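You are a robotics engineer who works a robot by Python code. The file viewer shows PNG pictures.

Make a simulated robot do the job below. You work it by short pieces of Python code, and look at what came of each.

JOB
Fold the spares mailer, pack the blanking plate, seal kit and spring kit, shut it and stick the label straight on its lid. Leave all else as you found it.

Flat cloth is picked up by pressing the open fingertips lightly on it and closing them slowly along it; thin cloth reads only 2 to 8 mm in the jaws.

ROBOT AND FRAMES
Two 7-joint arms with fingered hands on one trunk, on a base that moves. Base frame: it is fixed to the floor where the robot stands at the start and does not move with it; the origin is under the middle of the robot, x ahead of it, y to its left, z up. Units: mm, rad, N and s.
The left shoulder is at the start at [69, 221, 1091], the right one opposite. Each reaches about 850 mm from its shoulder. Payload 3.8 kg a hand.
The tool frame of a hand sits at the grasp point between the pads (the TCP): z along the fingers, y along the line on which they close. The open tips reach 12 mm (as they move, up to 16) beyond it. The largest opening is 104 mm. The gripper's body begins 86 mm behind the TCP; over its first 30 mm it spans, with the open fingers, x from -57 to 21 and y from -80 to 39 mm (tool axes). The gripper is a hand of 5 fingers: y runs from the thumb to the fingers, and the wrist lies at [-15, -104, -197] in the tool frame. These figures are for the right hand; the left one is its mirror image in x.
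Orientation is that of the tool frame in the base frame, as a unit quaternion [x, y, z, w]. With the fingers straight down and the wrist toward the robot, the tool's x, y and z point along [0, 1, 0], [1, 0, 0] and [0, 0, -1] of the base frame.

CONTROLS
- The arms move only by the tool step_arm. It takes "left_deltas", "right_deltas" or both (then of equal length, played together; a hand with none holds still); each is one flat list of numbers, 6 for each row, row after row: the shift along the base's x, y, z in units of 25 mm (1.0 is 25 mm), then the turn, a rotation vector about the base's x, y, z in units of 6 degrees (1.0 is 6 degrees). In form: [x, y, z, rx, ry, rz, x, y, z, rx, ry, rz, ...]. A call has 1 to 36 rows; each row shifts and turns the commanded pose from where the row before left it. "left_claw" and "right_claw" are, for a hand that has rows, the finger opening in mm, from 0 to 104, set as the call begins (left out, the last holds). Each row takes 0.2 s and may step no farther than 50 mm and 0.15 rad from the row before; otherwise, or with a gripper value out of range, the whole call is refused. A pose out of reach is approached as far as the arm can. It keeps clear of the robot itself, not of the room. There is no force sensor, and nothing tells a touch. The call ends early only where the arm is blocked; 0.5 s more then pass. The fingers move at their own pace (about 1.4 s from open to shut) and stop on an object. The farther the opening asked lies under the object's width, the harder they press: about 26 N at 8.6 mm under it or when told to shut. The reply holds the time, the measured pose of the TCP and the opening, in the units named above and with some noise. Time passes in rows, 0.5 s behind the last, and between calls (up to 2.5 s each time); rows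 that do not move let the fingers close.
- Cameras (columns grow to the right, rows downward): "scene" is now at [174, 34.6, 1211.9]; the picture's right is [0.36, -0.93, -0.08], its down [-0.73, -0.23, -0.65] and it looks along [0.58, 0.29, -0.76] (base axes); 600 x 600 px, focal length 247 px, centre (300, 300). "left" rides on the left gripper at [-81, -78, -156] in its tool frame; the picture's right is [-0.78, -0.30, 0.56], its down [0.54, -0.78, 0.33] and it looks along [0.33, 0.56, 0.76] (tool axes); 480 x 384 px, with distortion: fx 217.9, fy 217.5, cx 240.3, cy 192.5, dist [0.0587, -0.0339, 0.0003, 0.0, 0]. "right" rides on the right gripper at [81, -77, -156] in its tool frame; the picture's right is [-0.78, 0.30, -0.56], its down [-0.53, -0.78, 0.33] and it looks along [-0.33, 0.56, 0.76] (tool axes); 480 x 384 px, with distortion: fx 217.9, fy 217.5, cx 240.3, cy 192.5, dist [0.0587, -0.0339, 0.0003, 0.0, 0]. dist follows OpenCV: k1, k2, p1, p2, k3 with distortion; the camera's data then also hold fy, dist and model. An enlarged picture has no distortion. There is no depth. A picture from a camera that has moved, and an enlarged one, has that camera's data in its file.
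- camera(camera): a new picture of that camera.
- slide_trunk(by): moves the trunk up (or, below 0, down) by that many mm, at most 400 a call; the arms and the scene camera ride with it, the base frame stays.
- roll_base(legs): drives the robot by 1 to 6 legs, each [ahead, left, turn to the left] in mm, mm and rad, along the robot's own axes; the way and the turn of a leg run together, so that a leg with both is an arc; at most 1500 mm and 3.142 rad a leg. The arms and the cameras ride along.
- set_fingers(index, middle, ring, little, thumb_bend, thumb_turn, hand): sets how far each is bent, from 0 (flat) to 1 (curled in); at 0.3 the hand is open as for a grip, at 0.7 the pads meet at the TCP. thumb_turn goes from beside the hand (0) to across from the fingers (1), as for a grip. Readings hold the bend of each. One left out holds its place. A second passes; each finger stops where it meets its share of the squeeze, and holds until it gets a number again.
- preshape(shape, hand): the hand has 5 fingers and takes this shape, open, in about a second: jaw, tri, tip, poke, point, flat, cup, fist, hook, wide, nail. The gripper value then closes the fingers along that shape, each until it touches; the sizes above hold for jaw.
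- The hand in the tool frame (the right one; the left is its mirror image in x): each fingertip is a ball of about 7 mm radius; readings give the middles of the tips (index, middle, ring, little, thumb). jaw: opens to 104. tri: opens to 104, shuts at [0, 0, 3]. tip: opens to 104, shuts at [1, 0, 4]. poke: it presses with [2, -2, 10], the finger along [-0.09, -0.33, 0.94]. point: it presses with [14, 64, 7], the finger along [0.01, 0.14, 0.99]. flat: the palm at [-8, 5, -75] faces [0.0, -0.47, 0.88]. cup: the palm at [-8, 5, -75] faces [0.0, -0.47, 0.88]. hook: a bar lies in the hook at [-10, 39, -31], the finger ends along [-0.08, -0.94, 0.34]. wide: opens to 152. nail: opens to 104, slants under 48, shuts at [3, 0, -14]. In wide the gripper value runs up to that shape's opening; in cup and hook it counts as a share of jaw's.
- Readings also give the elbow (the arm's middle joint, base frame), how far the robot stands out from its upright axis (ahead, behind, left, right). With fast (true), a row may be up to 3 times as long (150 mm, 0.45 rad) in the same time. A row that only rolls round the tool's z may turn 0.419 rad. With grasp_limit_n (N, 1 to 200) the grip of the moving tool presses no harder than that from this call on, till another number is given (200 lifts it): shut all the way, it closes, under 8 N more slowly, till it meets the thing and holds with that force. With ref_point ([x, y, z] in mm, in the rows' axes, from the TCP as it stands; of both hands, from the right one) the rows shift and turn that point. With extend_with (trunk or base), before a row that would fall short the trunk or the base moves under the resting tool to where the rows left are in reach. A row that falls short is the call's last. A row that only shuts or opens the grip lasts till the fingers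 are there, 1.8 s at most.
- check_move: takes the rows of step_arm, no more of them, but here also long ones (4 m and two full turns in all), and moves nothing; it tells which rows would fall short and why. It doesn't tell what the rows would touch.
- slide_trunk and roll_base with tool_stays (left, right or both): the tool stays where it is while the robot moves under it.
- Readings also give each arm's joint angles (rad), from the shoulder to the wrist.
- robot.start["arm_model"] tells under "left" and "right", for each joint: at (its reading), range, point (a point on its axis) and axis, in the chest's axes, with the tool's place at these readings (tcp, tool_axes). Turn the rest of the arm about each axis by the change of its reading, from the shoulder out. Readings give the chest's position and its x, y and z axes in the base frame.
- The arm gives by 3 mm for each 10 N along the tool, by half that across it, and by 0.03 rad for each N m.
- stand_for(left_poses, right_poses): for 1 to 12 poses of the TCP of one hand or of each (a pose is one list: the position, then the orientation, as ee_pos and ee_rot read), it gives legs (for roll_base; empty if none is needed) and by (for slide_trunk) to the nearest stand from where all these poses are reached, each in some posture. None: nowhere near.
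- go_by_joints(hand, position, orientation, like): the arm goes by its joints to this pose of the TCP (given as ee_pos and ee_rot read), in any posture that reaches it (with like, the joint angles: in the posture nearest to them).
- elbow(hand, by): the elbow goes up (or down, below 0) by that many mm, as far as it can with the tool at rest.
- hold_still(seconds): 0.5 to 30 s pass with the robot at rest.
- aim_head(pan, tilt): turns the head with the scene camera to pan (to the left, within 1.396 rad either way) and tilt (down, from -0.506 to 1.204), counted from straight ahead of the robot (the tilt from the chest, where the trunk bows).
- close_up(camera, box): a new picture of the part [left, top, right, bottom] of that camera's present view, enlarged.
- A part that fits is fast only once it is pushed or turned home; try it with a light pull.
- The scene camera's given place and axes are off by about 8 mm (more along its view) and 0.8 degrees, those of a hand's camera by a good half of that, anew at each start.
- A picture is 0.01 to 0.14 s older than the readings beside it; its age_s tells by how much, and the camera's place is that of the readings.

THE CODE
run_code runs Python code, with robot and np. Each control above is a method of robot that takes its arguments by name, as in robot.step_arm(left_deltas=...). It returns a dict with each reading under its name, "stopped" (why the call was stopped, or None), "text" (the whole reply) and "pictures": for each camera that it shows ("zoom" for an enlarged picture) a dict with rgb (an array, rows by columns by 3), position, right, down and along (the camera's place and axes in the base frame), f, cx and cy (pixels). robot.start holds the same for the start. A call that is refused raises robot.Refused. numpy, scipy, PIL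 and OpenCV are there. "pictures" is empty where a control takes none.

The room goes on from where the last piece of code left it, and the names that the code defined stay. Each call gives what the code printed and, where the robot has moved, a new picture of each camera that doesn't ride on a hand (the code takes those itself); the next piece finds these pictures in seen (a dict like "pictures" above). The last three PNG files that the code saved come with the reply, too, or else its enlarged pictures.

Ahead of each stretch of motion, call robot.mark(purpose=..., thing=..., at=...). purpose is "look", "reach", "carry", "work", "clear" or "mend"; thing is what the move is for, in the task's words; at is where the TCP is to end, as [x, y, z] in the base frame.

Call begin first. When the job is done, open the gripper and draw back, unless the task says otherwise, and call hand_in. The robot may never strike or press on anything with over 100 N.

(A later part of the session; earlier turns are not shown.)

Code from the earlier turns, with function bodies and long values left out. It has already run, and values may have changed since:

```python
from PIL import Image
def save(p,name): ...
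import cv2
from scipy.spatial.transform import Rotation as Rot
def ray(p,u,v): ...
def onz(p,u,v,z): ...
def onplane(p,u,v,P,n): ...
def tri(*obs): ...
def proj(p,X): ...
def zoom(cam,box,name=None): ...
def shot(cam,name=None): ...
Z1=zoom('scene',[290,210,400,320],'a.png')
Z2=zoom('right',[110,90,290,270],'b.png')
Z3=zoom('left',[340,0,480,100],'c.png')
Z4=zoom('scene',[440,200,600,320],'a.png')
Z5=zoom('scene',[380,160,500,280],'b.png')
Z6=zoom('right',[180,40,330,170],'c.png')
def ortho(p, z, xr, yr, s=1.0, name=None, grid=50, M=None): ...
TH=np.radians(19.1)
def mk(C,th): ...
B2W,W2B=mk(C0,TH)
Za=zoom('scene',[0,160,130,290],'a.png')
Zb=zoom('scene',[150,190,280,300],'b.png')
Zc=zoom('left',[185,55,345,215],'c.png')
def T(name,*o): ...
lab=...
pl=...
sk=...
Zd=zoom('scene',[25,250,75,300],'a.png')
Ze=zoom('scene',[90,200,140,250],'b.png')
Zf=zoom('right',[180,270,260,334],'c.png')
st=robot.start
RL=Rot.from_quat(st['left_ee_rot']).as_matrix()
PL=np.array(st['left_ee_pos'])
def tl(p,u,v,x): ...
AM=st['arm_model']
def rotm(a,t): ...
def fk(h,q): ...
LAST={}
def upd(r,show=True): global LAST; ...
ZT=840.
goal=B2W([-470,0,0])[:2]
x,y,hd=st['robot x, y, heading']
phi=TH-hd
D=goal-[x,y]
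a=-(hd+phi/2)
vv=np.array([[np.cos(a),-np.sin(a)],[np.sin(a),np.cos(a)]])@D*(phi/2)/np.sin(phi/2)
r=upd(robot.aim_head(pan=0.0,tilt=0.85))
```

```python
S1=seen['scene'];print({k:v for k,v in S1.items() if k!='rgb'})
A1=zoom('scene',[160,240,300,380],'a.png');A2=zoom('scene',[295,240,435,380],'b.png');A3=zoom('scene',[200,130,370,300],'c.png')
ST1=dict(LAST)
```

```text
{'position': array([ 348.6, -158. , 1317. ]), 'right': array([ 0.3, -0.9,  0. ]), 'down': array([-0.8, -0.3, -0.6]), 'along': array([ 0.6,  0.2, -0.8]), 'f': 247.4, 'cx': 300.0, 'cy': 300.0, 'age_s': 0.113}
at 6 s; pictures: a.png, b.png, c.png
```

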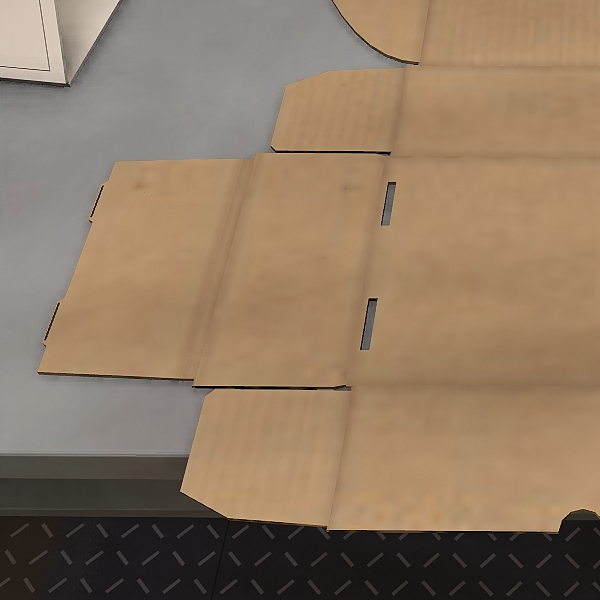

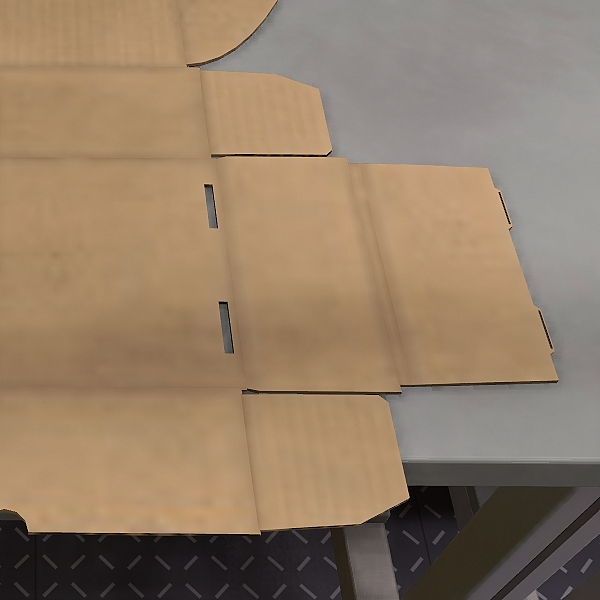

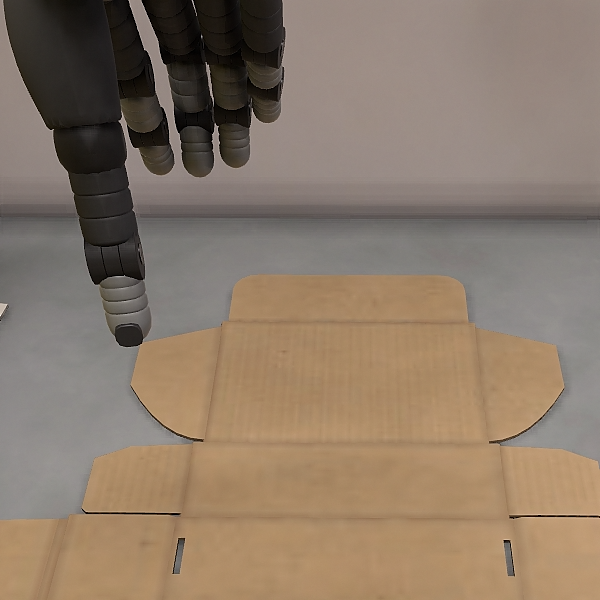

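```python
L1=shot('left','a.png');R1=shot('right','b.png');A4=zoom('scene',[195,135,295,235],'c.png')
```

```text
at 6 s; pictures: a.png, b.png, c.png
```

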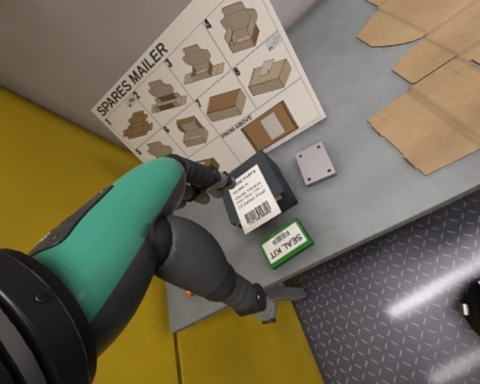

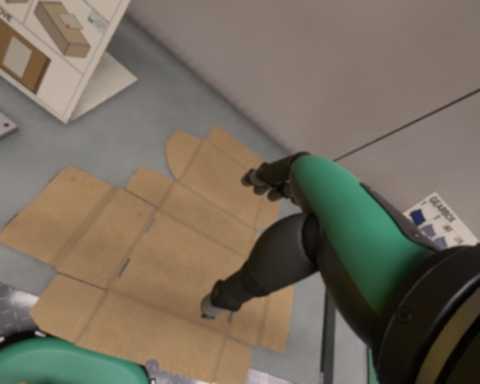

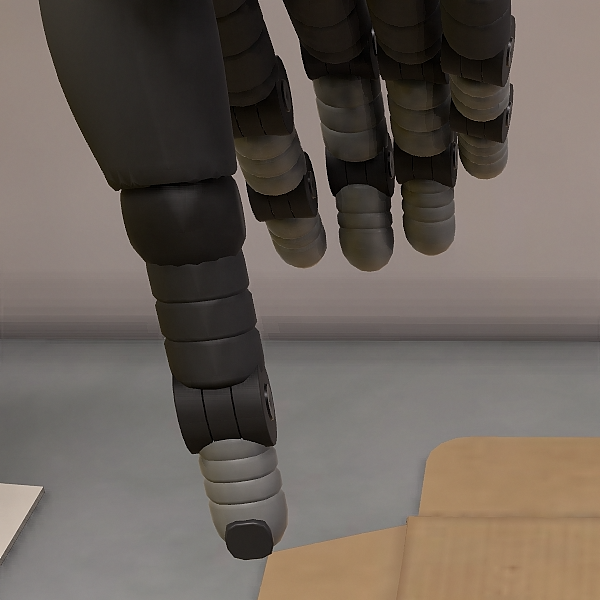

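```python
RA=zoom('right',[0,155,170,291],'a.png');RB=zoom('right',[100,110,240,222],'b.png');LA=zoom('left',[290,20,480,190],'c.png')
```

```text
at 6 s; pictures: a.png, b.png, c.png
```

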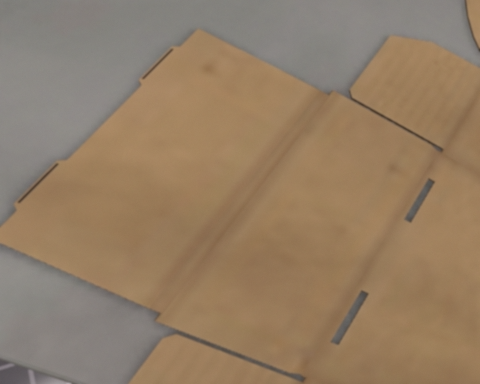

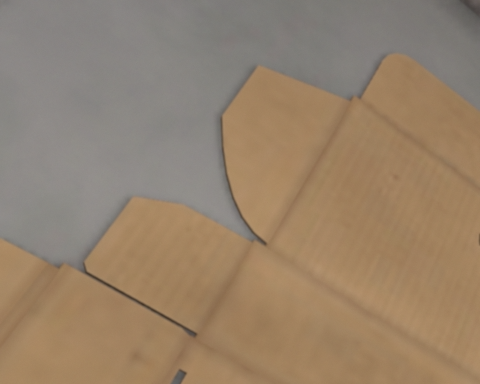

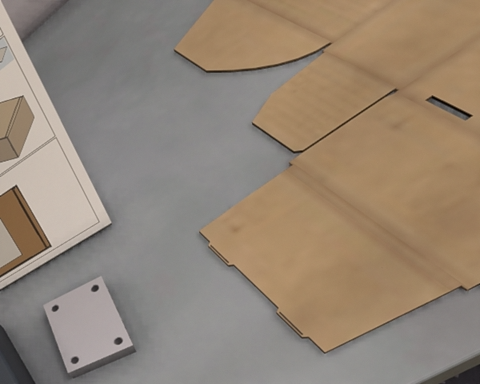

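```python
from scipy.optimize import least_squares
def tipsW(S,h):
    R=Rot.from_quat(S[h+'_ee_rot']).as_matrix();return np.array(S[h+'_fingertips'])@R.T+np.array(S[h+'_ee_pos'])
CAL={'scene':np.zeros(6),'left':np.zeros(6),'right':np.zeros(6)}
def corr(p,c):
    A=np.array([p['right'],p['down'],p['along']],float).T
    q=dict(p);q['position']=np.array(p['position'])+A@c[:3];A2=A@Rot.from_rotvec(c[3:]).as_matrix()
    q['right'],q['down'],q['along']=A2.T;return q
# (picture, camera, pose id, point, u, v)
OBS=[]
def ob(p,cam,pid,lst):
    for n,u,v in lst: OBS.append((p,cam,pid,n,u,v))
ob(Z1,'scene','s0',[('Lf',50.5,364),('Lb',64,144),('Lof',262,372),('LeF',295,486),('Lwf',516,519),('Ls1',474,298),('Ls2',444.5,172)])
ob(Z4,'scene','s0',[('Rf',559,334),('Rb',393,176),('Rof',397,347),('ReF',453,431),('Rwf',309,463),('Rs1',191,305),('Rs2',129,216)])
ob(Z5,'scene','s0',[('Rs1',554,507),('Rs2',471.5,388),('Rd1',455,186),('Rd2',418,141),('Rbe',555,269)])
ob(Z2,'right','r0',[('Lf',74,192),('Lb',115,36.5),('Lof',187,229),('LeF',187,302),('Lwf',274,340),('Ls1',285.5,212),('Ls2',290,135),('Lbe',226,27)])
ob(Z6,'right','r0',[('Ld1',88,106),('Ld2',94,58),('Lbe',59,183),('Ls2',148,334.5)])
ob(Z3,'left','l0',[('Lf',286,172),('Lb',10,140)])
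ob(A1,'scene','s1',[('Lf',37.5,372),('Lb',115.5,160.5),('Lof',192.5,385.5),('LeF',180,491),('Lwf',327,529),('Ls1',369,324),('Ls2',388.5,203.5),('Lbe',286.5,85.5)])
ob(A2,'scene','s1',[('Rf',558,380),('Rb',488,167.5),('Rof',401,391.5),('ReF',409,497),('Rwf',260,533),('Rs1',226,327.5),('Rs2',211,206),('Rbe',319,89)])
ob(A3,'scene','s1',[('Ld1',131,385),('Rd1',565,387),('Rd2',556,345),('Lbe',94,458),('Ls2',179,556),('Rs2',509,558)])
ob(RA,'right','r1',[('Lb',198,29),('Lof',156,320),('Ls1',350,318),('Ls2',420,200.5),('Lbe',390,36)])
ob(RB,'right','r1',[('Ld1',222.5,117),('Ld2',258,65.5),('Lbe',133,197)])
ob(LA,'left','l1',[('Lf',325,351),('Lb',199.5,232),('Ld1',208,70),('Ld2',175,49.5),('Lbe',252,122),('Ls2',449.5,107.5)])
FIX=[]
t1=tipsW(ST1,'right');t0=tipsW(st,'right');tl0=tipsW(st,'left')
for i,uv in enumerate([(298,239),(366,243),(429,230),(483,155),(249,517)]): FIX.append((A4,'scene','s1',t1[i],*uv))
FIX+=[(Z5,'scene','s0',t0[2],27,248),(Z5,'scene','s0',t0[3],100,193),(Z1,'scene','s0',t0[4],290,284),(Ze,'scene','s0',tl0[0],357,345),(Zd,'scene','s0',tl0[4],338,268),(Zf,'right','r0',t0[4],176,222)]
def bundle():
    names=sorted({o[3] for o in OBS});pids=sorted({o[2] for o in OBS}|{o[2] for o in FIX});cams=['scene','left','right']
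    P0=np.array([[onz(o[0],o[4],o[5],843)[:2] for o in OBS if o[3]==n][0] for n in names])
    def un(x):
        c={k:x[6*i:6*i+6] for i,k in enumerate(cams)};j=18
        e={k:x[j+6*i:j+6*i+6] for i,k in enumerate(pids)};j+=6*len(pids)
        return c,e,x[j],x[j+1:].reshape(-1,2)
    def res(x):
        c,e,z,P=un(x);out=[]
        for p,cam,pid,n,u,v in OBS:
            q=corr(p,c[cam]+e[pid]);out+=list((proj(q,[*P[names.index(n)],z])[0]-[u,v])/1.0)
        for p,cam,pid,X,u,v in FIX:
            q=corr(p,c[cam]+e[pid]);d=np.linalg.norm(X-q['position']);out+=list((proj(q,X)[0]-[u,v])/p['f']*d/1.2)
        for k in cams:
            s=1 if k=='scene' else .6
            out+=list(c[k]/(s*np.array([4,4,6,.009,.009,.009])))
        for k in pids: out+=list(e[k]/np.array([.6,.6,.6,.002,.002,.002]))
        return np.array(out)
    x0=np.r_[np.zeros(18+6*len(pids)),843,P0.ravel()]
    s=least_squares(res,x0,loss='soft_l1',x_scale='jac');c,e,z,P=un(s.x)
    cov=np.linalg.inv(s.jac.T@s.jac);print('z',z,'+-',np.sqrt(cov[18+6*len(pids)]
        [18+6*len(pids)]),'rms',np.sqrt(np.mean(s.fun**2)))
    for k in cams: print(k,c[k][:3],np.degrees(c[k][3:]).round(2)*100)
    print(s.fun[2*len(OBS):2*len(OBS)+2*len(FIX)])
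    return c,z,dict(zip(names,P))
CAL,zb,PT=bundle()
for n,p in PT.items(): print(n,W2B([*p,zb]))
```

```text
z 852.1566616690801 +- 1.0922724551206402 rms 0.46500215910603343
scene [-1.6 -0.1  6.7] [ 20. -31. -19.]
left [-0.2 -1.5 -3.5] [30.  2. -8.]
right [ 3.2 -1.1 -2.6] [-48.  -7.  48.]
[ 0.   0.6  0.2  0.2  0.  -0.8 -0.3  0.3 -0.5 -0.6  0.5  1.   0.3  1.5  0.4 -0.  -0.4 -0.2 -0.2 -1.   1.2 -1. ]
Lb [ 64.2 284.  852.2]
Lbe [126.3 196.8 852.2]
Ld1 [209.5 182.8 852.2]
Ld2 [262.1 183.3 852.2]
LeF [-138.6  197.3  852.2]
Lf [-75.6 284.  852.2]
Lof [-82.7 205.  852.2]
Ls1 [-46.3 122.5 852.2]
Ls2 [ 33.5 122.2 852.2]
Lwf [-156.1  126.4  852.2]
Rb [  62.2 -262.7  852.2]
Rbe [ 125.  -176.3  852.2]
Rd1 [ 208.8 -162.8  852.2]
Rd2 [ 260.6 -163.1  852.2]
ReF [-139.4 -175.7  852.2]
Rf [ -77.  -261.9  852.2]
Rof [ -83.7 -183.1  852.2]
Rs1 [ -47.1 -101.2  852.2]
Rs2 [  33.  -101.5  852.2]
Rwf [-157.  -104.6  852.2]
at 6 s; pictures: none, as the robot has not moved
```

```python
C0=B2W([-6.8,10.5,0]);TH=TH-0.003;B2W,W2B=mk(C0,TH);ZT=849.5
print(C0,np.degrees(TH))
_zoom,_shot=zoom,shot
def zoom(cam,box,name=None): 
    p=_zoom(cam,box,name);q=corr(p,CAL[cam]);q['raw']=p;return q
def shot(cam,name=None):
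    p=_shot(cam,name);q=corr(p,CAL[cam]);q['raw']=p;return q
ortho(corr(A1,CAL['scene']),zb,(-170,170),(0,300),3,'a.png',grid=20,M=B2W)
ortho(corr(A3,CAL['scene']),zb,(40,400),(-200,200),2.5,'b.png',grid=20,M=B2W)
ortho(corr(S1,CAL['scene']),ZT,(-200,600),(-600,700),0.8,'c.png',grid=50,M=B2W);
```

```text
[665.1 -36.3   0. ] 18.928112661460755
at 6 s; pictures: a.png, b.png, c.png
```

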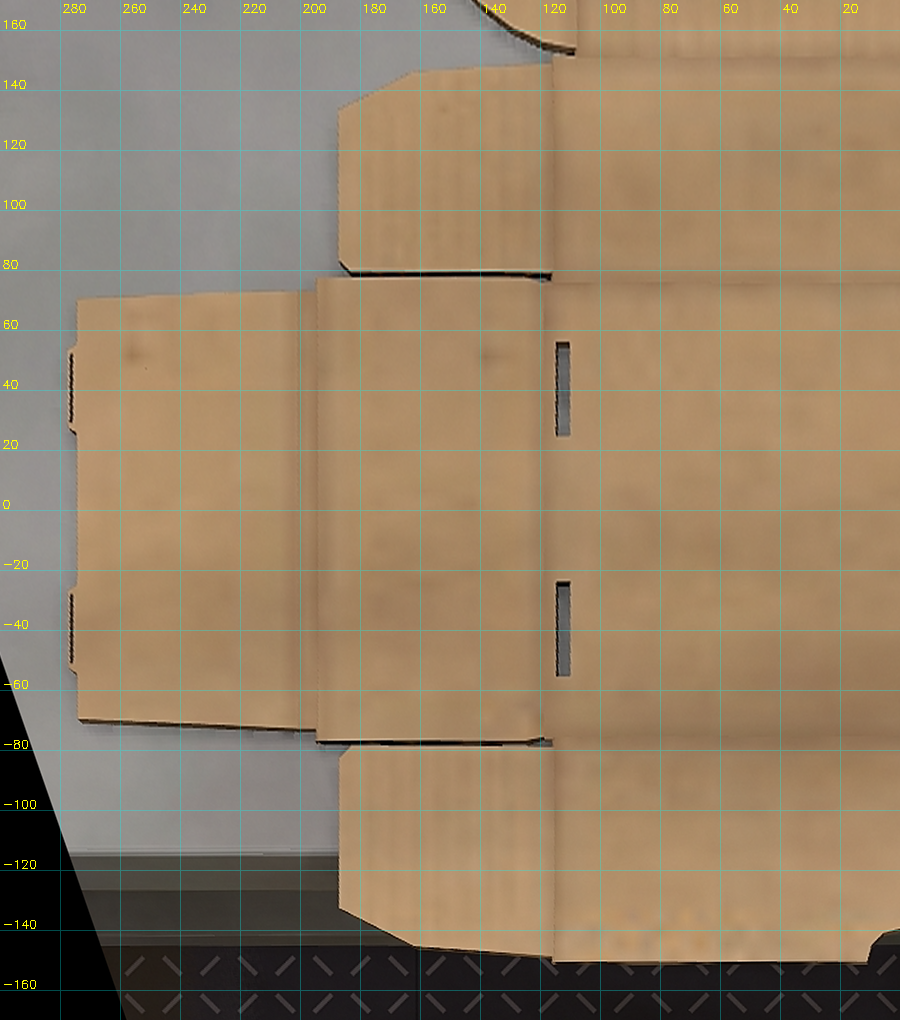

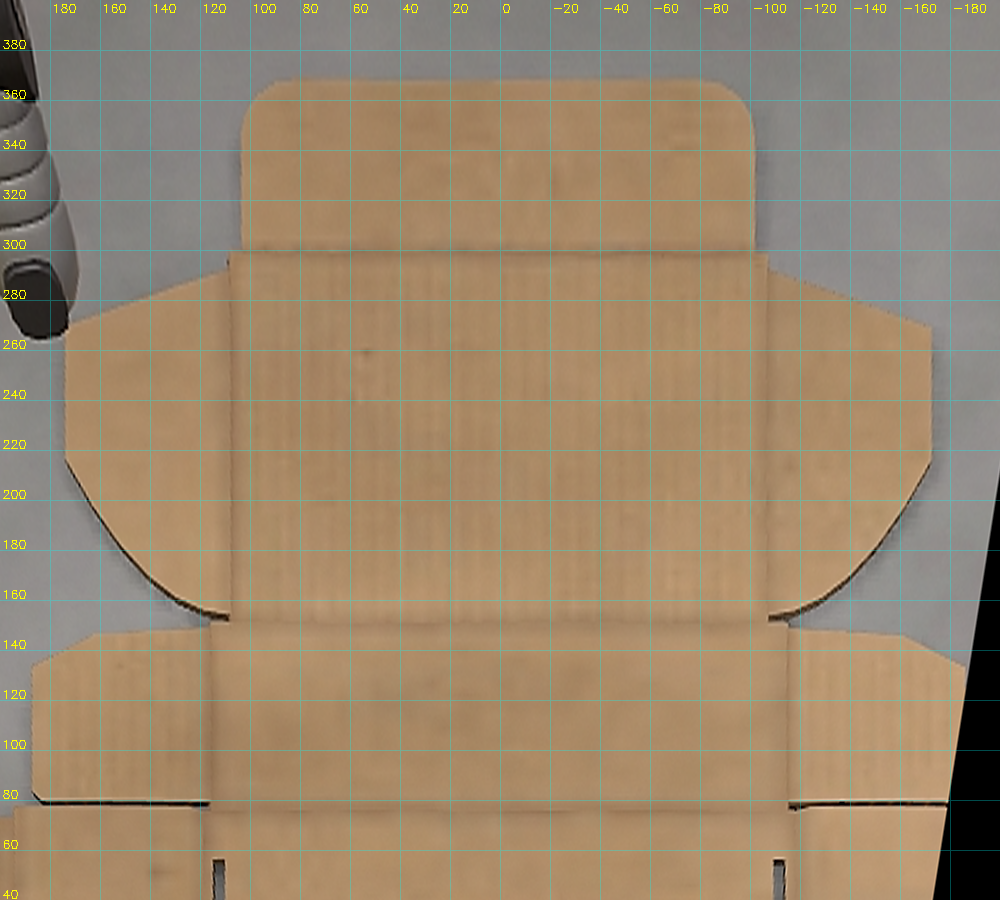

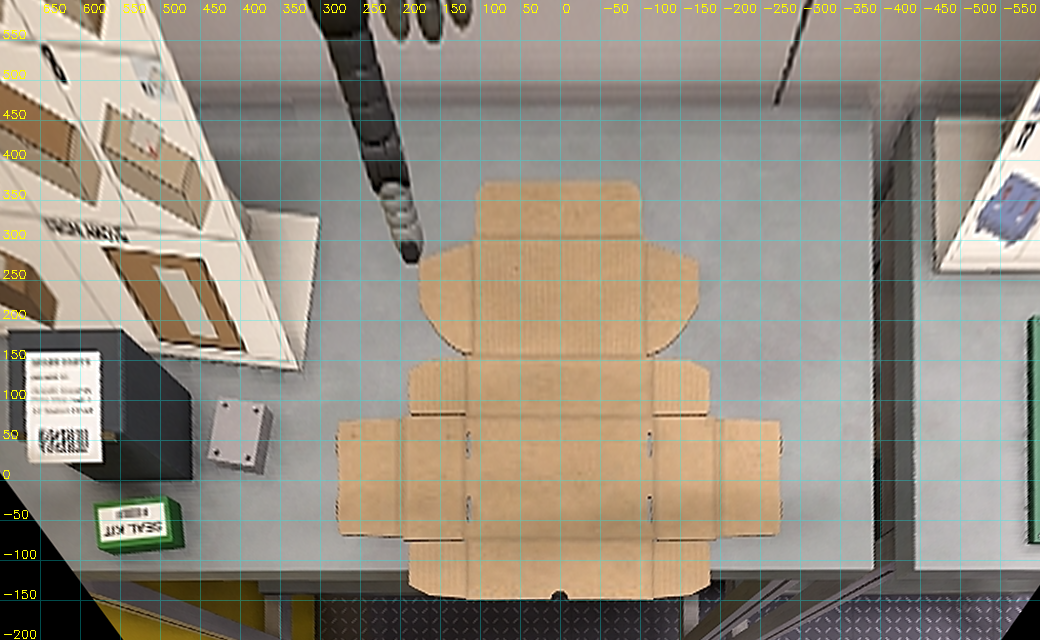

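```python
from scipy.spatial.transform import Slerp
R0_=np.array([[0,1,0],[1,0,0],[0,0,-1.]])
def ori(yaw=0,pitch=0,roll=0):
    # in the table frame; yaw left+, pitch: fingers forward+, roll about the heading
    return Rot.from_euler('ZYX',[yaw,-pitch,roll],degrees=True).as_matrix()@R0_
RT=Rot.from_euler('z',TH).as_matrix();OT=C0+[0,0,ZT]
T2W=lambda P: np.array(P,float)@RT.T+OT
W2T=lambda P: (np.array(P,float)-OT)@RT
def meas(h,S=None):
    S=S or LAST;return W2T(S[h+'_ee_pos']),RT.T@Rot.from_quat(S[h+'_ee_rot']).as_matrix()
def ypr(R):
    a=Rot.from_matrix(R@R0_.T).as_euler('ZYX',degrees=True);return np.array([a[0],-a[1],a[2]])
def tips(h):
    P,R=meas(h);return np.array(LAST[h+'_fingertips'])@R.T+P
CMD={h:meas(h) for h in('left','right')}
def upd(r,show=True):
    for k,v in r.items():
        if k not in('text','pictures'): LAST[k]=v
    if show:
        print('t',r.get('t'),'stopped',r.get('stopped'))
        for h in('left','right'):
            P,R=meas(h);print(' ',h,P,ypr(R),'err',P-CMD[h][0],'grip',LAST[h+'_grip_width'],'elbow',W2T(LAST[h+'_elbow']))
    return r
def at(pt,R,tp): return (np.array(pt,float)-R@np.array(tp,float),R)   # pose that puts tool point tp at pt
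def seg(a,b,n):
    s=Slerp([0,1],Rot.from_matrix([a[1],b[1]]))
    return [(a[0]+(np.array(b[0],float)-a[0])*t,s(t).as_matrix()) for t in np.arange(1,n+1)/n]
def need(a,b,v=42,w=0.14):
    return max(1,int(np.ceil(max(np.linalg.norm(np.array(b[0])-a[0])/v,np.linalg.norm(Rot.from_matrix(b[1]@a[1].T).as_rotvec())/w))))
def path(h,wps,start=None):
    cur=start or CMD[h];out=[]
    for w in wps:
        b=(np.array(w[0],float),w[1]);n=max(w[2] if len(w)>2 else 1,need(cur,b,48,0.148) if len(w)>2 else need(cur,b))
        out+=seg(cur,b,n);cur=b
    return out
def smooth(h,wps,n=None,start=None,v=40,w=0.135):
    # flowing path through the waypoints (Catmull-Rom like), even pace
    from scipy.interpolate import PchipInterpolator
    from scipy.spatial.transform import RotationSpline
    pts=[start or CMD[h]]+[(np.array(x[0],float),x[1]) for x in wps]
    d=[max(np.linalg.norm(b[0]-a[0])/v,np.linalg.norm(Rot.from_matrix(b[1]@a[1].T).as_rotvec())/w,1e-3) for a,b in zip(pts,pts[1:])]
    t=np.r_[0,np.cumsum(d)];f=PchipInterpolator(t,np.array([p[0] for p in pts]));s=Slerp(t,Rot.from_matrix([p[1] for p in pts]))
    n=max(n or 0,int(np.ceil(t[-1])))
    while True:
        out=[(f(x),s(min(x,t[-1])).as_matrix()) for x in np.arange(1,n+1)/n*t[-1]]
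        if all(need(a,b,49,0.149)==1 for a,b in zip([pts[0]]+out,out)): return out
        n+=1
def rows(h,ps):
    cur=CMD[h];out=[]
    for p in ps:
        out+=list(RT@(p[0]-cur[0])/25)+list(RT@Rot.from_matrix(p[1]@cur[1].T).as_rotvec()/np.radians(6));cur=p
    return [float(x) for x in out]
def pad(L,Rr):
    n=max(len(L or []),len(Rr or []))
    f=lambda a:(a+[a[-1]]*(n-len(a))) if a else a
    return f(L),f(Rr),n
def chk(L=None,R=None):
    L,R,n=pad(L,R);k=max(1,int(np.ceil(n/36)));kw={}
    if L: kw['left_deltas']=rows('left',L[::-1][::k][::-1])
    if R: kw['right_deltas']=rows('right',R[::-1][::k][::-1])
    r=robot.check_move(**kw);print('check',n,'rows:',r['text'][:700]);return r
def go(L=None,R=None,lc=None,rc=None,show=True,**k):
    L,R,n=pad(L,R)
    for i in range(0,n,36):
        kw=dict(k)
        if L:
            kw['left_deltas']=rows('left',L[i:i+36])
            if lc is not None and i==0: kw['left_claw']=lc
        if R:
            kw['right_deltas']=rows('right',R[i:i+36])
            if rc is not None and i==0: kw['right_claw']=rc
        r=robot.step_arm(**kw)
        if L: CMD['left']=L[i:i+36][-1]
        if R: CMD['right']=R[i:i+36][-1]
        upd(r,show and (i+36>=n or r['stopped']))
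        if r['stopped']:
            print('STOPPED',r['text'][:500])
            for h in('left','right'):
                if (L if h=='left' else R): CMD[h]=meas(h)
            raise RuntimeError('stopped')
    return r
def mark(purpose,thing,P): robot.mark(purpose=purpose,thing=thing,at=[float(x) for x in T2W(P)])
# ---- box model
BOX=dict(u=0.,v=0.,yaw=0.,tilt=0.,F=0.,B=0.,lid=0.,tuck=0.,dL=0.,dR=0.,eFL=0.,eFR=0.,eBL=0.,eBR=0.,oL=0.,oR=0.,sL=0.,sR=0.,iL=0.,iR=0.)
def H(p,a,deg):
    M=np.eye(4);R=rotm(a,np.radians(deg));M[:3,:3]=R;M[:3,3]=np.array(p,float)-R@np.array(p,float);return M
def frames(b):
    M=H([0,0,0],[0,0,1],b['yaw']);M[:3,3]=[b['u'],b['v'],1.2];M=M@H([76,0,0],[0,1,0],b['tilt'])
    f={'base':M};f['F']=M@H([-76,0,0],[0,1,0],b['F']);f['B']=M@H([76,0,0],[0,-1,0],b['B'])
    f['lid']=f['B']@H([151,0,0],[0,-1,0],b['lid']);f['tuck']=f['lid']@H([299,0,0],[0,-1,0],b['tuck'])
    for n,s in(('L',1),('R',-1)):
        f['d'+n]=f['lid']@H([0,s*107.5,0],[s,0,0],b['d'+n])
        f['eF'+n]=f['F']@H([0,s*115.5,0],[s,0,0],b['eF'+n]);f['eB'+n]=f['B']@H([0,s*115.5,0],[s,0,0],b['eB'+n])
        f['o'+n]=M@H([0,s*119,0],[s,0,0],b['o'+n]);f['s'+n]=f['o'+n]@H([0,s*194.5,0],[s,0,0],b['s'+n]);f['i'+n]=f['s'+n]@H([0,s*201,0],[s,0,0],b['i'+n])
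    return f
POLY={'base':[(-76,-119),(-76,119),(76,119),(76,-119)],'F':[(-76,-115.5),(-76,115.5),(-151,115.5),(-151,-115.5)],'B':[(76,-115.5),(76,115.5),(151,115.5),(151,-115.5)],
 'lid':[(151,-107.5),(151,107.5),(299,107.5),(299,-107.5)],'tuck':[(299,-102.5),(299,102.5),(348,102.5),(362,97),(368,83),(368,-83),(362,-97),(348,-102.5)]}
for n,s in(('L',1),('R',-1)):
    m=lambda l:[(a,s*b) for a,b in l]
    POLY['d'+n]=m([(154,107.5),(157,122),(167,138),(187,156),(216,173.5),(268,173.5),(292,107.5)])
    POLY['eB'+n]=m([(79,115.5),(79,183),(83,186.5),(133,186.5),(145.5,162),(149,115.5)]);POLY['eF'+n]=[(-a,b) for a,b in POLY['eB'+n]]
    POLY['o'+n]=m([(-77,119),(-77,194.5),(77,194.5),(77,119)]);POLY['s'+n]=m([(-73,194.5),(-73,201),(73,201),(73,194.5)]);POLY['i'+n]=m([(-73,201),(-70,274),(70,274),(73,201)])
def bp(b,n,a,c,z=0): return (frames(b)[n]@[a,c,z,1])[:3]
def polys(b):
    f=frames(b);return {n:(np.c_[np.array(P),np.zeros(len(P)),np.ones(len(P))]@f[n].T)[:,:3] for n,P in POLY.items()}
def overlay(p,b,name,pts=None,scale=1):
    im=np.ascontiguousarray(np.asarray(p['rgb']).astype(np.uint8))
    if scale!=1: im=cv2.resize(im,None,fx=scale,fy=scale,interpolation=cv2.INTER_CUBIC)
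    for n,P in polys(b).items():
        uv=proj(p,T2W(P))*scale-.5;cv2.polylines(im,[np.round(uv*8).astype(np.int32)],True,(0,255,255),1,cv2.LINE_AA,3)
    if pts is not None:
        for q in proj(p,T2W(pts))*scale-.5: cv2.circle(im,tuple(np.round(q).astype(int).tolist()),3,(255,0,0),-1)
    Image.fromarray(im).save(name)
MCP=np.array([[10,29,-81],[-11,29,-81],[-30,28,-80],[-47,24,-84.]])
def jawtips(g):
    o=np.array([[6,59,3],[-11,59,4],[-28,60,0],[-43,57,-19],[0,-60,2.]]);c=np.array([[6,7,4],[-11,7,4],[-27,8,0],[-42,10,-12],[0,-8,3.]]);t=g/104
    return c+(o-c)*t+np.array([0,0,1])*4*t*(1-t)*3.5
def spheres(h,tp=None):
    m=np.array([-1,1,1]) if h=='left' else np.ones(3)
    tp=np.array(LAST[h+'_fingertips'])*m if tp is None else np.array(tp,float)
    S=[]
    def cap(n,a,b,ra,rb,k):
        for t in np.linspace(0,1,k): S.append((n,(np.array(a)*(1-t)+np.array(b)*t)*m,ra*(1-t)+rb*t))
    for i,n in enumerate(['index','middle','ring','little']):
        S.append((n+'tip',tp[i]*m,7.3));cap(n,tp[i]*.87+MCP[i]*.13,MCP[i],8,10.5,9);cap('palm',MCP[i]+[0,-8,-5],[-15+(MCP[i][0]+18)*.5,-55,-128],13,24,7)
    S.append(('thumbtip',tp[4]*m,8));c=np.array([3,-27,-96.]);mid=c*.56+tp[4]*.44+[0,-3,0]
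    cap('thumb',tp[4]*.8+mid*.2,mid,9,12,6);cap('thenar',mid*.8+c*.2,c,14,17,4)
    cap('wrist',[-15,-66,-146],[-15,-104,-197],36,48,4);cap('cam',[86,-85,-167],[86,-85,-167],30,30,1);cap('cam',[70,-85,-167],[10,-85,-167],12,12,4)
    return [s[0] for s in S],np.array([s[1] for s in S]),np.array([s[2] for s in S])
def pdist(X,M,P):
    Y=(X-M[:3,3])@M[:3,:3];P=np.array(P,float);Q=np.roll(P,-1,0);E=Q-P
    D=Y[:,None,:2]-P[None];t=np.clip((D*E).sum(2)/(E*E).sum(1),0,1);e=np.linalg.norm(D-t[...,None]*E,axis=2).min(1)
    cr=E[None,:,0]*D[...,1]-E[None,:,1]*D[...,0];ins=(cr>=0).all(1)|(cr<=0).all(1);e[ins]=0
    return np.hypot(e,Y[:,2])-1.2
UE=-113.
def clear(h,pose,b,tp=None,lim=12):
    n,X,r=spheres(h,tp);X=X@pose[1].T+pose[0];f=frames(b);out={}
    ds={k:pdist(X,f[k],P)-r for k,P in POLY.items()}
    ds['table']=np.where(X[:,0]>UE,X[:,2],np.hypot(X[:,0]-UE,np.maximum(X[:,2],0)))-r
    for k,d in ds.items():
        i=d.argmin()
        if d[i]<lim: out[k]=(n[i],round(float(d[i]),1))
    return out
def hh(pl,pr,tl_=None,tr_=None):
    n1,X1,r1=spheres('left',tl_);n2,X2,r2=spheres('right',tr_)
    D=np.linalg.norm((X1@pl[1].T+pl[0])[:,None]-(X2@pr[1].T+pr[0])[None],axis=2)-r1[:,None]-r2[None];i,j=np.unravel_index(D.argmin(),D.shape);return n1[i],n2[j],round(float(D[i,j]))
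upd({'t':0})
FL=np.array([[12,104,-20],[-11,107,-19],[-32,104,-21],[-53,85,-33],[42,20,-70]])
RF=ori(45,28)
Rp=smooth('right',[((-120,-110,200),ori(20,12)),at((-185,-75,45),RF,FL[1]),at((-178,-72,-18),RF,FL[1])])
Lp=smooth('left',[((0,300,170),ori(-25)),((122,95,45),ori(-45))],n=len(Rp))
chk(Lp,Rp);print(min(hh(a,b,None,FL)[2] for a,b in zip(Lp,Rp)))
chk(None,Rp+path('right',[at((-135,-40,-18),RF,FL[1]),at((-49,-40,137),RF,FL[1])],Rp[-1]))
print(clear('left',((122,95,14),ori(-45)),dict(BOX,tilt=50,B=50,F=8),jawtips(30),60))
```

```text
t 0 stopped None
  left [-116.4  474.1  240.4] [ 0.  -0.3 -0.2] err [0. 0. 0.] grip 103.8 elbow [-413.3  443.9  177.9]
  right [-10.8  72.6 271.6] [ 0.  -0.1 -0.2] err [0. 0. 0.] grip 103.5 elbow [-139.4 -268.3  427.1]
check 14 rows: right hand would fall short: row 4, 5, 6, 7, 8, 9, 10, 11, 12, 13 (row 4: joint 4 at its end (1 is at the shoulder); short by 6.0 mm and 0.017 rad; another posture of the arm reaches the last pose; with extend_with the robot looks for a place from which the rows are in reach)
left fingertips at the last pose, as now bent (base frame): [[800.0, 62.0, 893.0], [808.0, 77.0, 892.0], [817.0, 92.0, 896.0], [820.0, 107.0, 915.0], [697.0, 119.0, 893.0]]
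right fingertips at the last pose, as now bent (base frame): [[490.0, -185.0, 790.0], [506.0, -191.0, 790.0], [520.0, -200.0, 793.0], [529.0, -216.0, 809.0], [450.0, -281.0, 736.0]]
208
check 21 rows: right hand would fall short: row 4, 5, 6, 7, 8, 9, 10, 11, 12, 13 (row 4: joint 4 at its end (1 is at the shoulder); short by 6.0 mm and 0.017 rad; the last pose is in reach with the trunk moved by 50.0 mm; with extend_with the robot looks for a place from which the rows are in reach)
right fingertips at the last pose, as now bent (base frame): [[601.0, -113.0, 945.0], [617.0, -119.0, 945.0], [632.0, -128.0, 948.0], [641.0, -144.0, 964.0], [562.0, -208.0, 891.0]]
{'base': ('thumbtip', 21.4), 'F': ('cam', 21.7), 'B': ('middletip', -2.6), 'lid': ('middletip', -0.3), 'dL': ('ringtip', 5.2), 'eBL': ('thumbtip', -0.8), 'eFL': ('cam', 25.8), 'oL': ('thumbtip', 21.9), 'table': ('middletip', -0.2)}
at 6 s; pictures: scene
```

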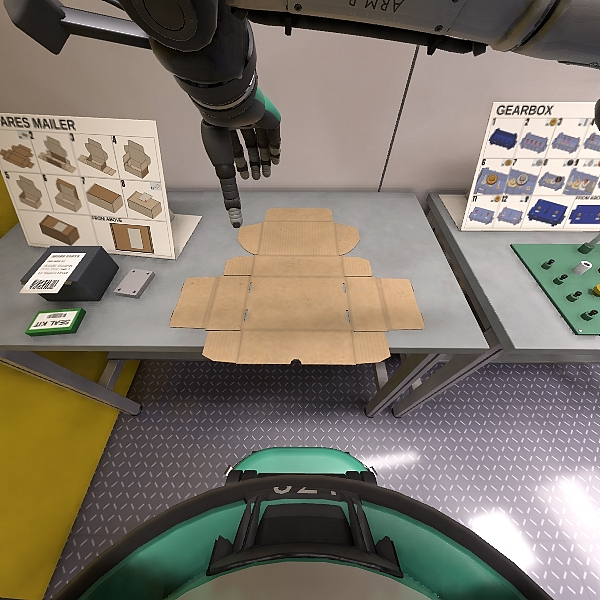

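```python
def chestT():
    return RT.T@np.array(LAST['chest axes']).T,W2T(LAST['chest position'])
def shoulder(h):
    A,p=chestT();return A@np.array(AM[h]['point'][1])+p
def wrist(h,p): return p[0]+p[1]@np.array([15 if h=='left' else -15,-104.4,-197.3])
def wd(h,ps): return np.array([np.linalg.norm(wrist(h,p)-shoulder(h)) for p in ps]).round()
def ik(h,p,q0,it=30):
    A,c=chestT();Pt=(p[0]-c)@A;Rt=A.T@p[1];q=np.array(q0,float);lo,hi=np.array(AM[h]['range']).T
    for _ in range(it):
        P,R,pts,ax=fk(h,q);e=np.r_[(Pt-P)/300,Rot.from_matrix(Rt@R.T).as_rotvec()]
        if np.linalg.norm(e)<1e-4: break
        J=np.vstack([np.cross(ax,P-pts).T/300,ax.T]);W=np.clip(np.minimum(q-lo,hi-q)/0.4,0.05,1)
        q=np.clip(q+np.clip(W*(J.T@np.linalg.solve((J*W)@J.T+1e-4*np.eye(6),e)),-.3,.3),lo,hi)
    return q,np.linalg.norm(e),A@pts[3]+c
def trace(h,ps,every=3):
    q=LAST[h+'_joint angles']
    for i,p in enumerate(ps):
        q,e,el=ik(h,p,q)
        if i%every==0 or i==len(ps)-1: print(i,np.round(q*100),'err%.3f'%e,'elbow',el.round(),'wd',wd(h,[p]))
print(shoulder('left'),shoulder('right'),wd('right',Rp))
RF=ori(50,26)
Rp=smooth('right',[((-60,-60,110),ori(25,10)),at((-170,-85,45),RF,FL[1]),at((-178,-75,-18),RF,FL[1])])
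print(wd('right',Rp));trace('right',Rp)
chk(None,Rp+path('right',[at((-135,-30,-18),RF,FL[1]),at((-49,-30,137),RF,FL[1])],Rp[-1]))
for p in Rp: print(p[0],clear('right',p,BOX,jawtips(104),25),clear('right',p,BOX,FL,25))
trace('left',Lp)
```

```text
[-425.3  207.9  350.8] [-424.1 -234.3  350.8] [388. 336. 288. 245. 209. 179. 151. 131. 132. 156. 194. 238. 278. 318.]
[403. 367. 334. 305. 282. 263. 239. 219. 212. 221. 247. 278. 315.]
0 [ 186.   36. -152.  193. -202.  157. -165.] err0.000 elbow [-146. -308.  410.] wd [403.]
3 [ 171.   76. -169.  231. -236.  127. -175.] err0.000 elbow [-192. -413.  360.] wd [305.]
6 [ 149.  119. -189.  251. -286.   90. -187.] err0.077 elbow [-291. -494.  319.] wd [239.]
9 [-110.  108.   18.  251. -286.   27. -285.] err0.224 elbow [-536. -495.  274.] wd [221.]
12 [ -85.  104.  -26.  228. -286.   -5. -300.] err0.082 elbow [-530. -483.  237.] wd [315.]
check 20 rows: right hand would fall short: row 7, 8, 9, 10, 11, 13, 14, 15 (row 7: joint 4 at its end (1 is at the shoulder); short by 22.0 mm and 0.052 rad; another posture of the arm reaches the last pose; with extend_with the robot looks for a place from which the rows are in reach)
right fingertips at the last pose, as now bent (base frame): [[600.0, -107.0, 946.0], [616.0, -112.0, 946.0], [631.0, -119.0, 949.0], [642.0, -134.0, 966.0], [568.0, -208.0, 896.0]]
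[-13.1  44.2 238.7] {} {}
[-19.4  17.2 207.2] {} {}
[-28.9  -7.9 177. ] {} {}
[-40.7 -30.9 148.4] {} {}
[-53.9 -51.6 121.5] {} {}
[-70.2 -70.3  96.8] {} {}
[-99.1 -89.8  75.6] {} {}
[-136.2 -108.8   56.4] {} {}
[-174.8 -125.5   37.2] {} {}
[-208.5 -138.1   16.2] {} {}
[-230.8 -144.7   -8.5] {'F': ('ringtip', 19.9), 'eFR': ('ringtip', 21.1)} {}
[-239.3 -143.5  -40.6] {'eFR': ('littletip', 22.9)} {'F': ('ringtip', 16.1), 'eFR': ('littletip', 18.9)}
[-242.9 -135.2  -82. ] {} {'F': ('littletip', 12.4), 'eFR': ('littletip', 12.9)}
0 [   7.   86.   80.  213.  115. -185.   -4.] err0.000 elbow [-409.  443.  176.] wd [354.]
3 [  20.   87.   44.  213.  113. -171.   -2.] err0.000 elbow [-379.  439.  175.] wd [353.]
6 [  41.   83.    3.  204.  107. -157.   -5.] err0.000 elbow [-335.  425.  174.] wd [375.]
9 [  60.   67.  -27.  187.   95. -147.  -12.] err0.000 elbow [-286.  383.  161.] wd [416.]
12 [  73.   47.  -47.  160.   86. -135.  -25.] err0.000 elbow [-245.  328.  153.] wd [474.]
13 [  77.   39.  -52.  149.   85. -130.  -31.] err0.000 elbow [-232.  307.  154.] wd [497.]
at 6 s; pictures: scene
```

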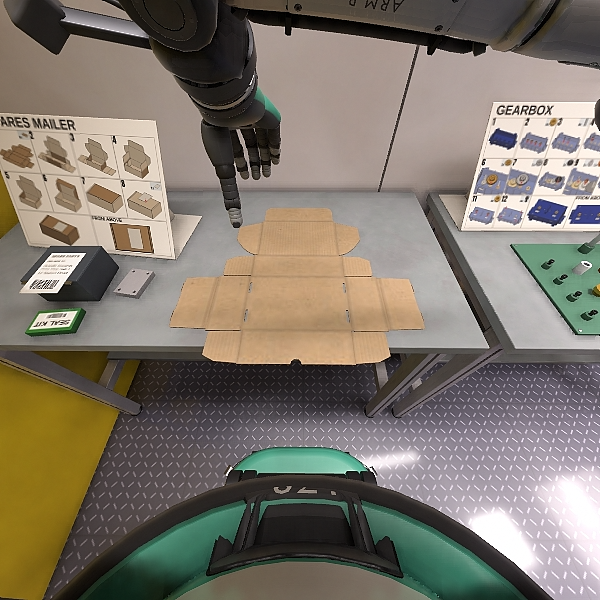

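```python
def ik_sw(h,p,sw,sgn=-1):
    # posture with the elbow swung out by sw degrees from straight below the shoulder-wrist line
    A,c=chestT();S=shoulder(h);W=wrist(h,p);n=(W-S)/np.linalg.norm(W-S);s=1 if h=='left' else -1
    ref=np.array([-.35,0,-1.]);a=ref-n*(ref@n);a/=np.linalg.norm(a);b=np.cross(n,a)*s
    d=a*np.cos(np.radians(sw))+b*np.sin(np.radians(sw));Pt=(p[0]-c)@A;Rt=A.T@p[1]
    def res(q):
        P,R,pts,ax=fk(h,q);e=A@pts[3]+c-S;e=e-n*(e@n);e/=np.linalg.norm(e)
        return np.r_[(Pt-P)/300,Rot.from_matrix(Rt@R.T).as_rotvec(),(e-d)*.3]
    best=None;lo,hi=np.array(AM[h]['range']).T;lo=lo.copy();hi=hi.copy()
    if sgn<0: hi[5]=0
    else: lo[5]=0
    for q5,q7 in[(.8,0),(-.8,0),(2,-1.5),(-2,1.5),(0,-2),(0,2)]:
        r=least_squares(res,[.5,.5,-.5,1.8,q5,sgn*1.,q7],bounds=(lo,hi))
        if best is None or r.cost<best.cost-1e-9: best=r
        if best.cost<1e-7: break
    return best.x,best.cost,A@fk(h,best.x)[2][3]+c
RF=ori(60,26)
for nm,p in[('pre',at((-180,-90,30),RF,FL[1])),('under',at((-135,-60,-18),RF,FL[1])),('top',at((-49,-60,137),RF,FL[1])),('fold',at((-50,-60,50),RF,FL[1])),('down90',((0,-125,60),ori(90))),('fork90',((40,-110,170),ori(0,0,90)))]:
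    print(nm,wd('right',[p]))
    for sw in(20,45,70):
        q,c,el=ik_sw('right',p,sw);print('  ',sw,np.round(q*100),'%.4f'%c,el.round())
print(ori(0,0,90).round(2))
```

```text
pre [292.]
   20 [ -81.   11.   30.  236.  139. -118. -145.] 0.0000 [-633. -276.  148.]
   45 [ -92.   52.   21.  236.  158.  -80. -141.] 0.0000 [-620. -385.  193.]
   70 [-102.   93.   16.  236.  188.  -42. -151.] 0.0000 [-563. -472.  249.]
under [346.]
   20 [ -63.   24.    9.  216.  133. -100. -140.] 0.0000 [-588. -306.  118.]
   45 [ -63.   64.   -8.  216.  152.  -64. -133.] 0.0000 [-557. -407.  154.]
   70 [ -51.  103.  -34.  216.  185.  -28. -143.] 0.0000 [-489. -480.  204.]
top [291.]
   20 [ -23.   35.   13.  237.  121. -125.  -80.] 0.0000 [-483. -337.   82.]
   45 [-27.  77.   3. 237. 136. -89. -68.] 0.0000 [-470. -437.  144.]
   70 [-24. 118. -12. 237. 152. -51. -60.] 0.0000 [-432. -504.  234.]
fold [342.]
   20 [ -32.   31.    7.  217.  123. -111. -106.] 0.0000 [-507. -326.   85.]
   45 [-31.  72. -11. 217. 141. -75. -95.] 0.0000 [-483. -424.  135.]
   70 [-15. 111. -41. 217. 161. -39. -91.] 0.0000 [-430. -490.  207.]
down90 [449.]
   20 [  56.   27.  -22.  173.  104. -183. -101.] 0.0000 [-270. -305.  111.]
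   45 [  70.   59.  -55.  173.  136. -154.  -90.] 0.0000 [-259. -384.  160.]
   70 [ 103.   84. -103.  173.  166. -123.  -88.] 0.0000 [-242. -434.  237.]
fork90 [416.]
   20 [ 13.  36.  -2. 187. 166. -84.  43.] 0.0000 [-384. -338.   79.]
   45 [ 19.  73. -29. 187. 206. -52.  28.] 0.0000 [-372. -422.  131.]
   70 [ 45. 103. -71. 188. 286. -32. -30.] 0.0000 [-344. -475.  204.]
[[ 0.  1.  0.]
 [ 0.  0.  1.]
 [ 1.  0. -0.]]
at 6 s; pictures: none, as the robot has not moved
```

```python
RF=ori(60,26)
pre=at((-175,-110,45),RF,FL[1]);qg,c,el=ik_sw('right',pre,50);print(qg*100,c,el,wd('right',[pre]))
A,cc=chestT();q0=np.array(LAST['right_joint angles'])
for t in np.linspace(0,1,11):
    P,R,pts,ax=fk('right',q0+(qg-q0)*t);p=(A@P+cc,A@R);print(p[0],(A@pts[3]+cc),clear('right',p,BOX,FL,40))
```

```text
[ -95.1   56.9   30.1  237.8  167.   -81.4 -140.4] 7.37340842585973e-22 [-617.2 -399.5  204. ] [288.]
[-11.   71.2 272.5] [-143.3 -268.4  429. ] {}
[-131.3  141.   242.9] [-134.1 -279.5  351.5] {}
[-212.3  170.2  310.5] [-146.5 -291.4  274.8] {}
[-204.9  147.8  409.3] [-179.3 -304.   204.7] {}
[-120.    81.9  462.6] [-230.  -317.3  146.9] {}
[-12.7  -5.5 430. ] [-294.4 -331.   105.9] {}
[ 58.1 -89.1 321.5] [-367.1 -344.9   85. ] {}
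[  60.1 -150.6  181.5] [-441.9 -358.9   85.7] {'eFR': ('cam', 35.5), 'table': ('cam', 37.9)}
[  -4.5 -182.9   59.4] [-512.4 -372.8  107.6] {}
[-110.9 -189.4  -11.2] [-572.5 -386.4  148.4] {'base': ('indextip', 36.1), 'F': ('indextip', 33.1), 'eFR': ('thumbtip', 35.2), 'oR': ('indextip', 39.9), 'table': ('indextip', 35.5)}
[-228.4 -180.6  -19. ] [-617.2 -399.5  204. ] {'F': ('ringtip', 37.1), 'eFR': ('ringtip', 36.9)}
at 6 s; pictures: none, as the robot has not moved
```

```python
def gbj(h,p,like=None):
    kw=dict(hand=h,position=[float(x) for x in T2W(p[0])],orientation=[float(x) for x in Rot.from_matrix(RT@p[1]).as_quat()])
    if like is not None: kw['like']=[float(x) for x in like]
    r=robot.go_by_joints(**kw);CMD[h]=p;upd(r);print(r['text'][:200] if r['stopped'] else '',LAST[h+'_joint angles']);return r
mark('reach','front wall of the spares mailer',pre[0])
try:
    gbj('right',pre,qg)
    r=upd(robot.preshape(shape='flat',hand='right'));print(LAST['right_fingertips'],LAST['right_bend']);print(tips('right'))
except robot.Refused as e: print('refused',e)
```

```text
t 11.3 stopped None
  left [-116.9  474.1  240.9] [ 0.  -0.2 -0.1] err [-0.4  0.   0.5] grip 103.8 elbow [-415.4  447.   178.2]
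  right [-229.9 -179.6  -17.9] [60.2 26.  -0.3] err [-1.5  1.   1.1] grip 98.7 elbow [-619.9 -393.4  202.4]
 [-0.948, 0.55, 0.304, 2.381, 1.662, -0.829, -1.408]
t 12.2 stopped None
  left [-116.7  474.   240.8] [ 0.  -0.2 -0.1] err [-0.3 -0.1  0.4] grip 103.8 elbow [-415.4  447.   178.2]
  right [-229.7 -179.6  -18.1] [60.2 26.  -0.3] err [-1.3  1.   0.9] grip 0.0 elbow [-620.  -393.   202.1]
[[11.2, 93.9, -22.2], [-10.8, 103.3, -16.7], [-31.8, 94.6, -21.0], [-53.4, 72.5, -32.0], [46.2, 52.9, -46.0]] [0.01, 0.02, 0.02, 0.04, 0.33, 0.14]
[[-202.4 -109.2   43. ]
 [-177.9 -110.8   42.3]
 [-164.6 -129.7   42.4]
 [-158.2 -161.8   42.7]
 [-256.4 -132.7   46.2]]
at 12 s; pictures: scene
```

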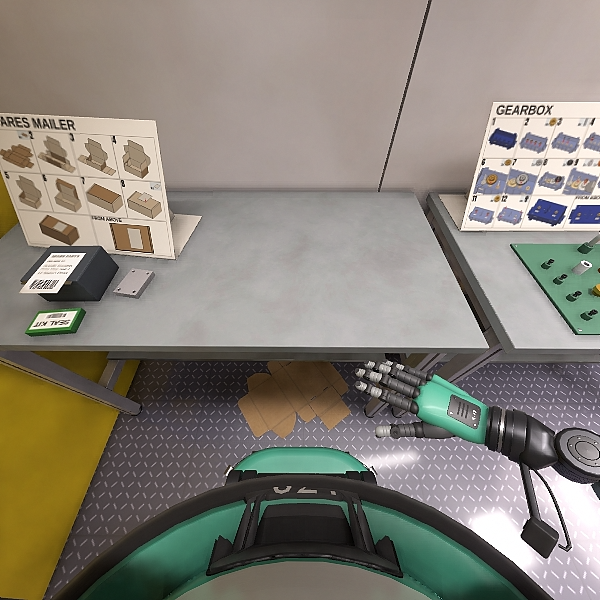

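```python
S2=shot('scene');D1=zoom('scene',[215,320,395,500],'a.png');R2=shot('right','b.png');L2=shot('left','c.png')
for uv in [(257,436),(238,402),(351,414),(330,430),(270,362)]: print(W2T(onz(S2,*uv,3)))
print(robot.hold_still.__doc__)
```

```text
[-162.5  195.1 -846.5]
[ -12.   308.1 -846.5]
[ -62.8 -255.2 -846.5]
[-134.1 -147.9 -846.5]
[ 200.8  164.  -846.5]
None
at 12 s; pictures: a.png, b.png, c.png
```

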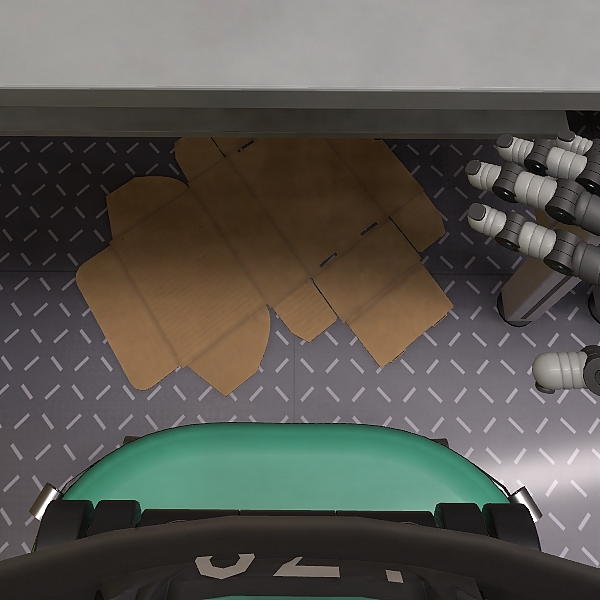

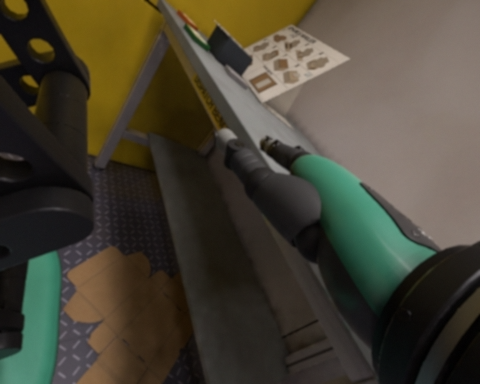

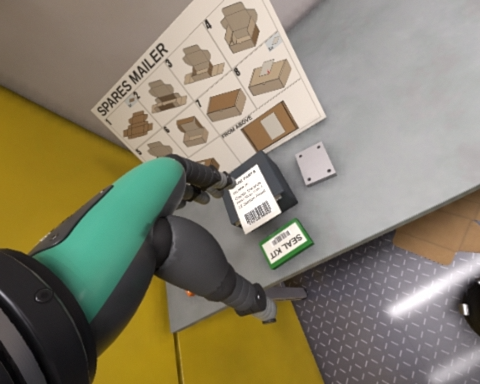

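```python
def pose7(p): return [float(x) for x in T2W(p[0])]+[float(x) for x in Rot.from_matrix(RT@p[1]).as_quat()]
for pitch in(0,-20,-37,-50):
    for z in(250,150,100,60,30,10):
        p=((-150,100,z-ZT),ori(0,pitch))
        try:
            r=robot.stand_for(left_poses=[pose7(p)]);print(pitch,z,{k:v for k,v in r.items() if k not in('text','pictures','stopped')} if z==250 and pitch==0 else r['text'][:170])
        except robot.Refused as e: print(pitch,z,'refused',e)
print(LAST['trunk travel left (down, up)'],LAST['stands out'],LAST['chest position'])
```

```text
0 250 {'legs': [[0.0, -75.0, 0.0]], 'by': -200.0}
0 150 legs: None
by: None
0 100 legs: None
by: None
0 60 legs: None
by: None
0 30 legs: None
by: None
0 10 legs: None
by: None
-20 250 legs: [[75.0, -150.0, 0.0]]
by: -200.0
-20 150 legs: None
by: None
-20 100 legs: None
by: None
-20 60 legs: None
by: None
-20 30 legs: None
by: None
-20 10 legs: None
by: None
-37 250 legs: [[75.0, -75.0, 0.0], [0.0, 0.0, -0.262]]
by: -200.0
-37 150 legs: None
by: None
-37 100 legs: None
by: None
-37 60 legs: None
by: None
-37 30 legs: None
by: None
-37 10 legs: None
by: None
-50 250 legs: [[75.0, -75.0, 0.0], [0.0, 0.0, -0.262]]
by: -200.0
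-50 150 legs: None
by: None
-50 100 legs: None
by: None
-50 60 legs: None
by: None
-50 30 legs: None
by: None
-50 10 legs: None
by: None
[-275.0, 181.0] [421.0, 372.0, 549.0, 453.0] [229.9, -199.0, 1203.9]
at 12 s; pictures: scene
```

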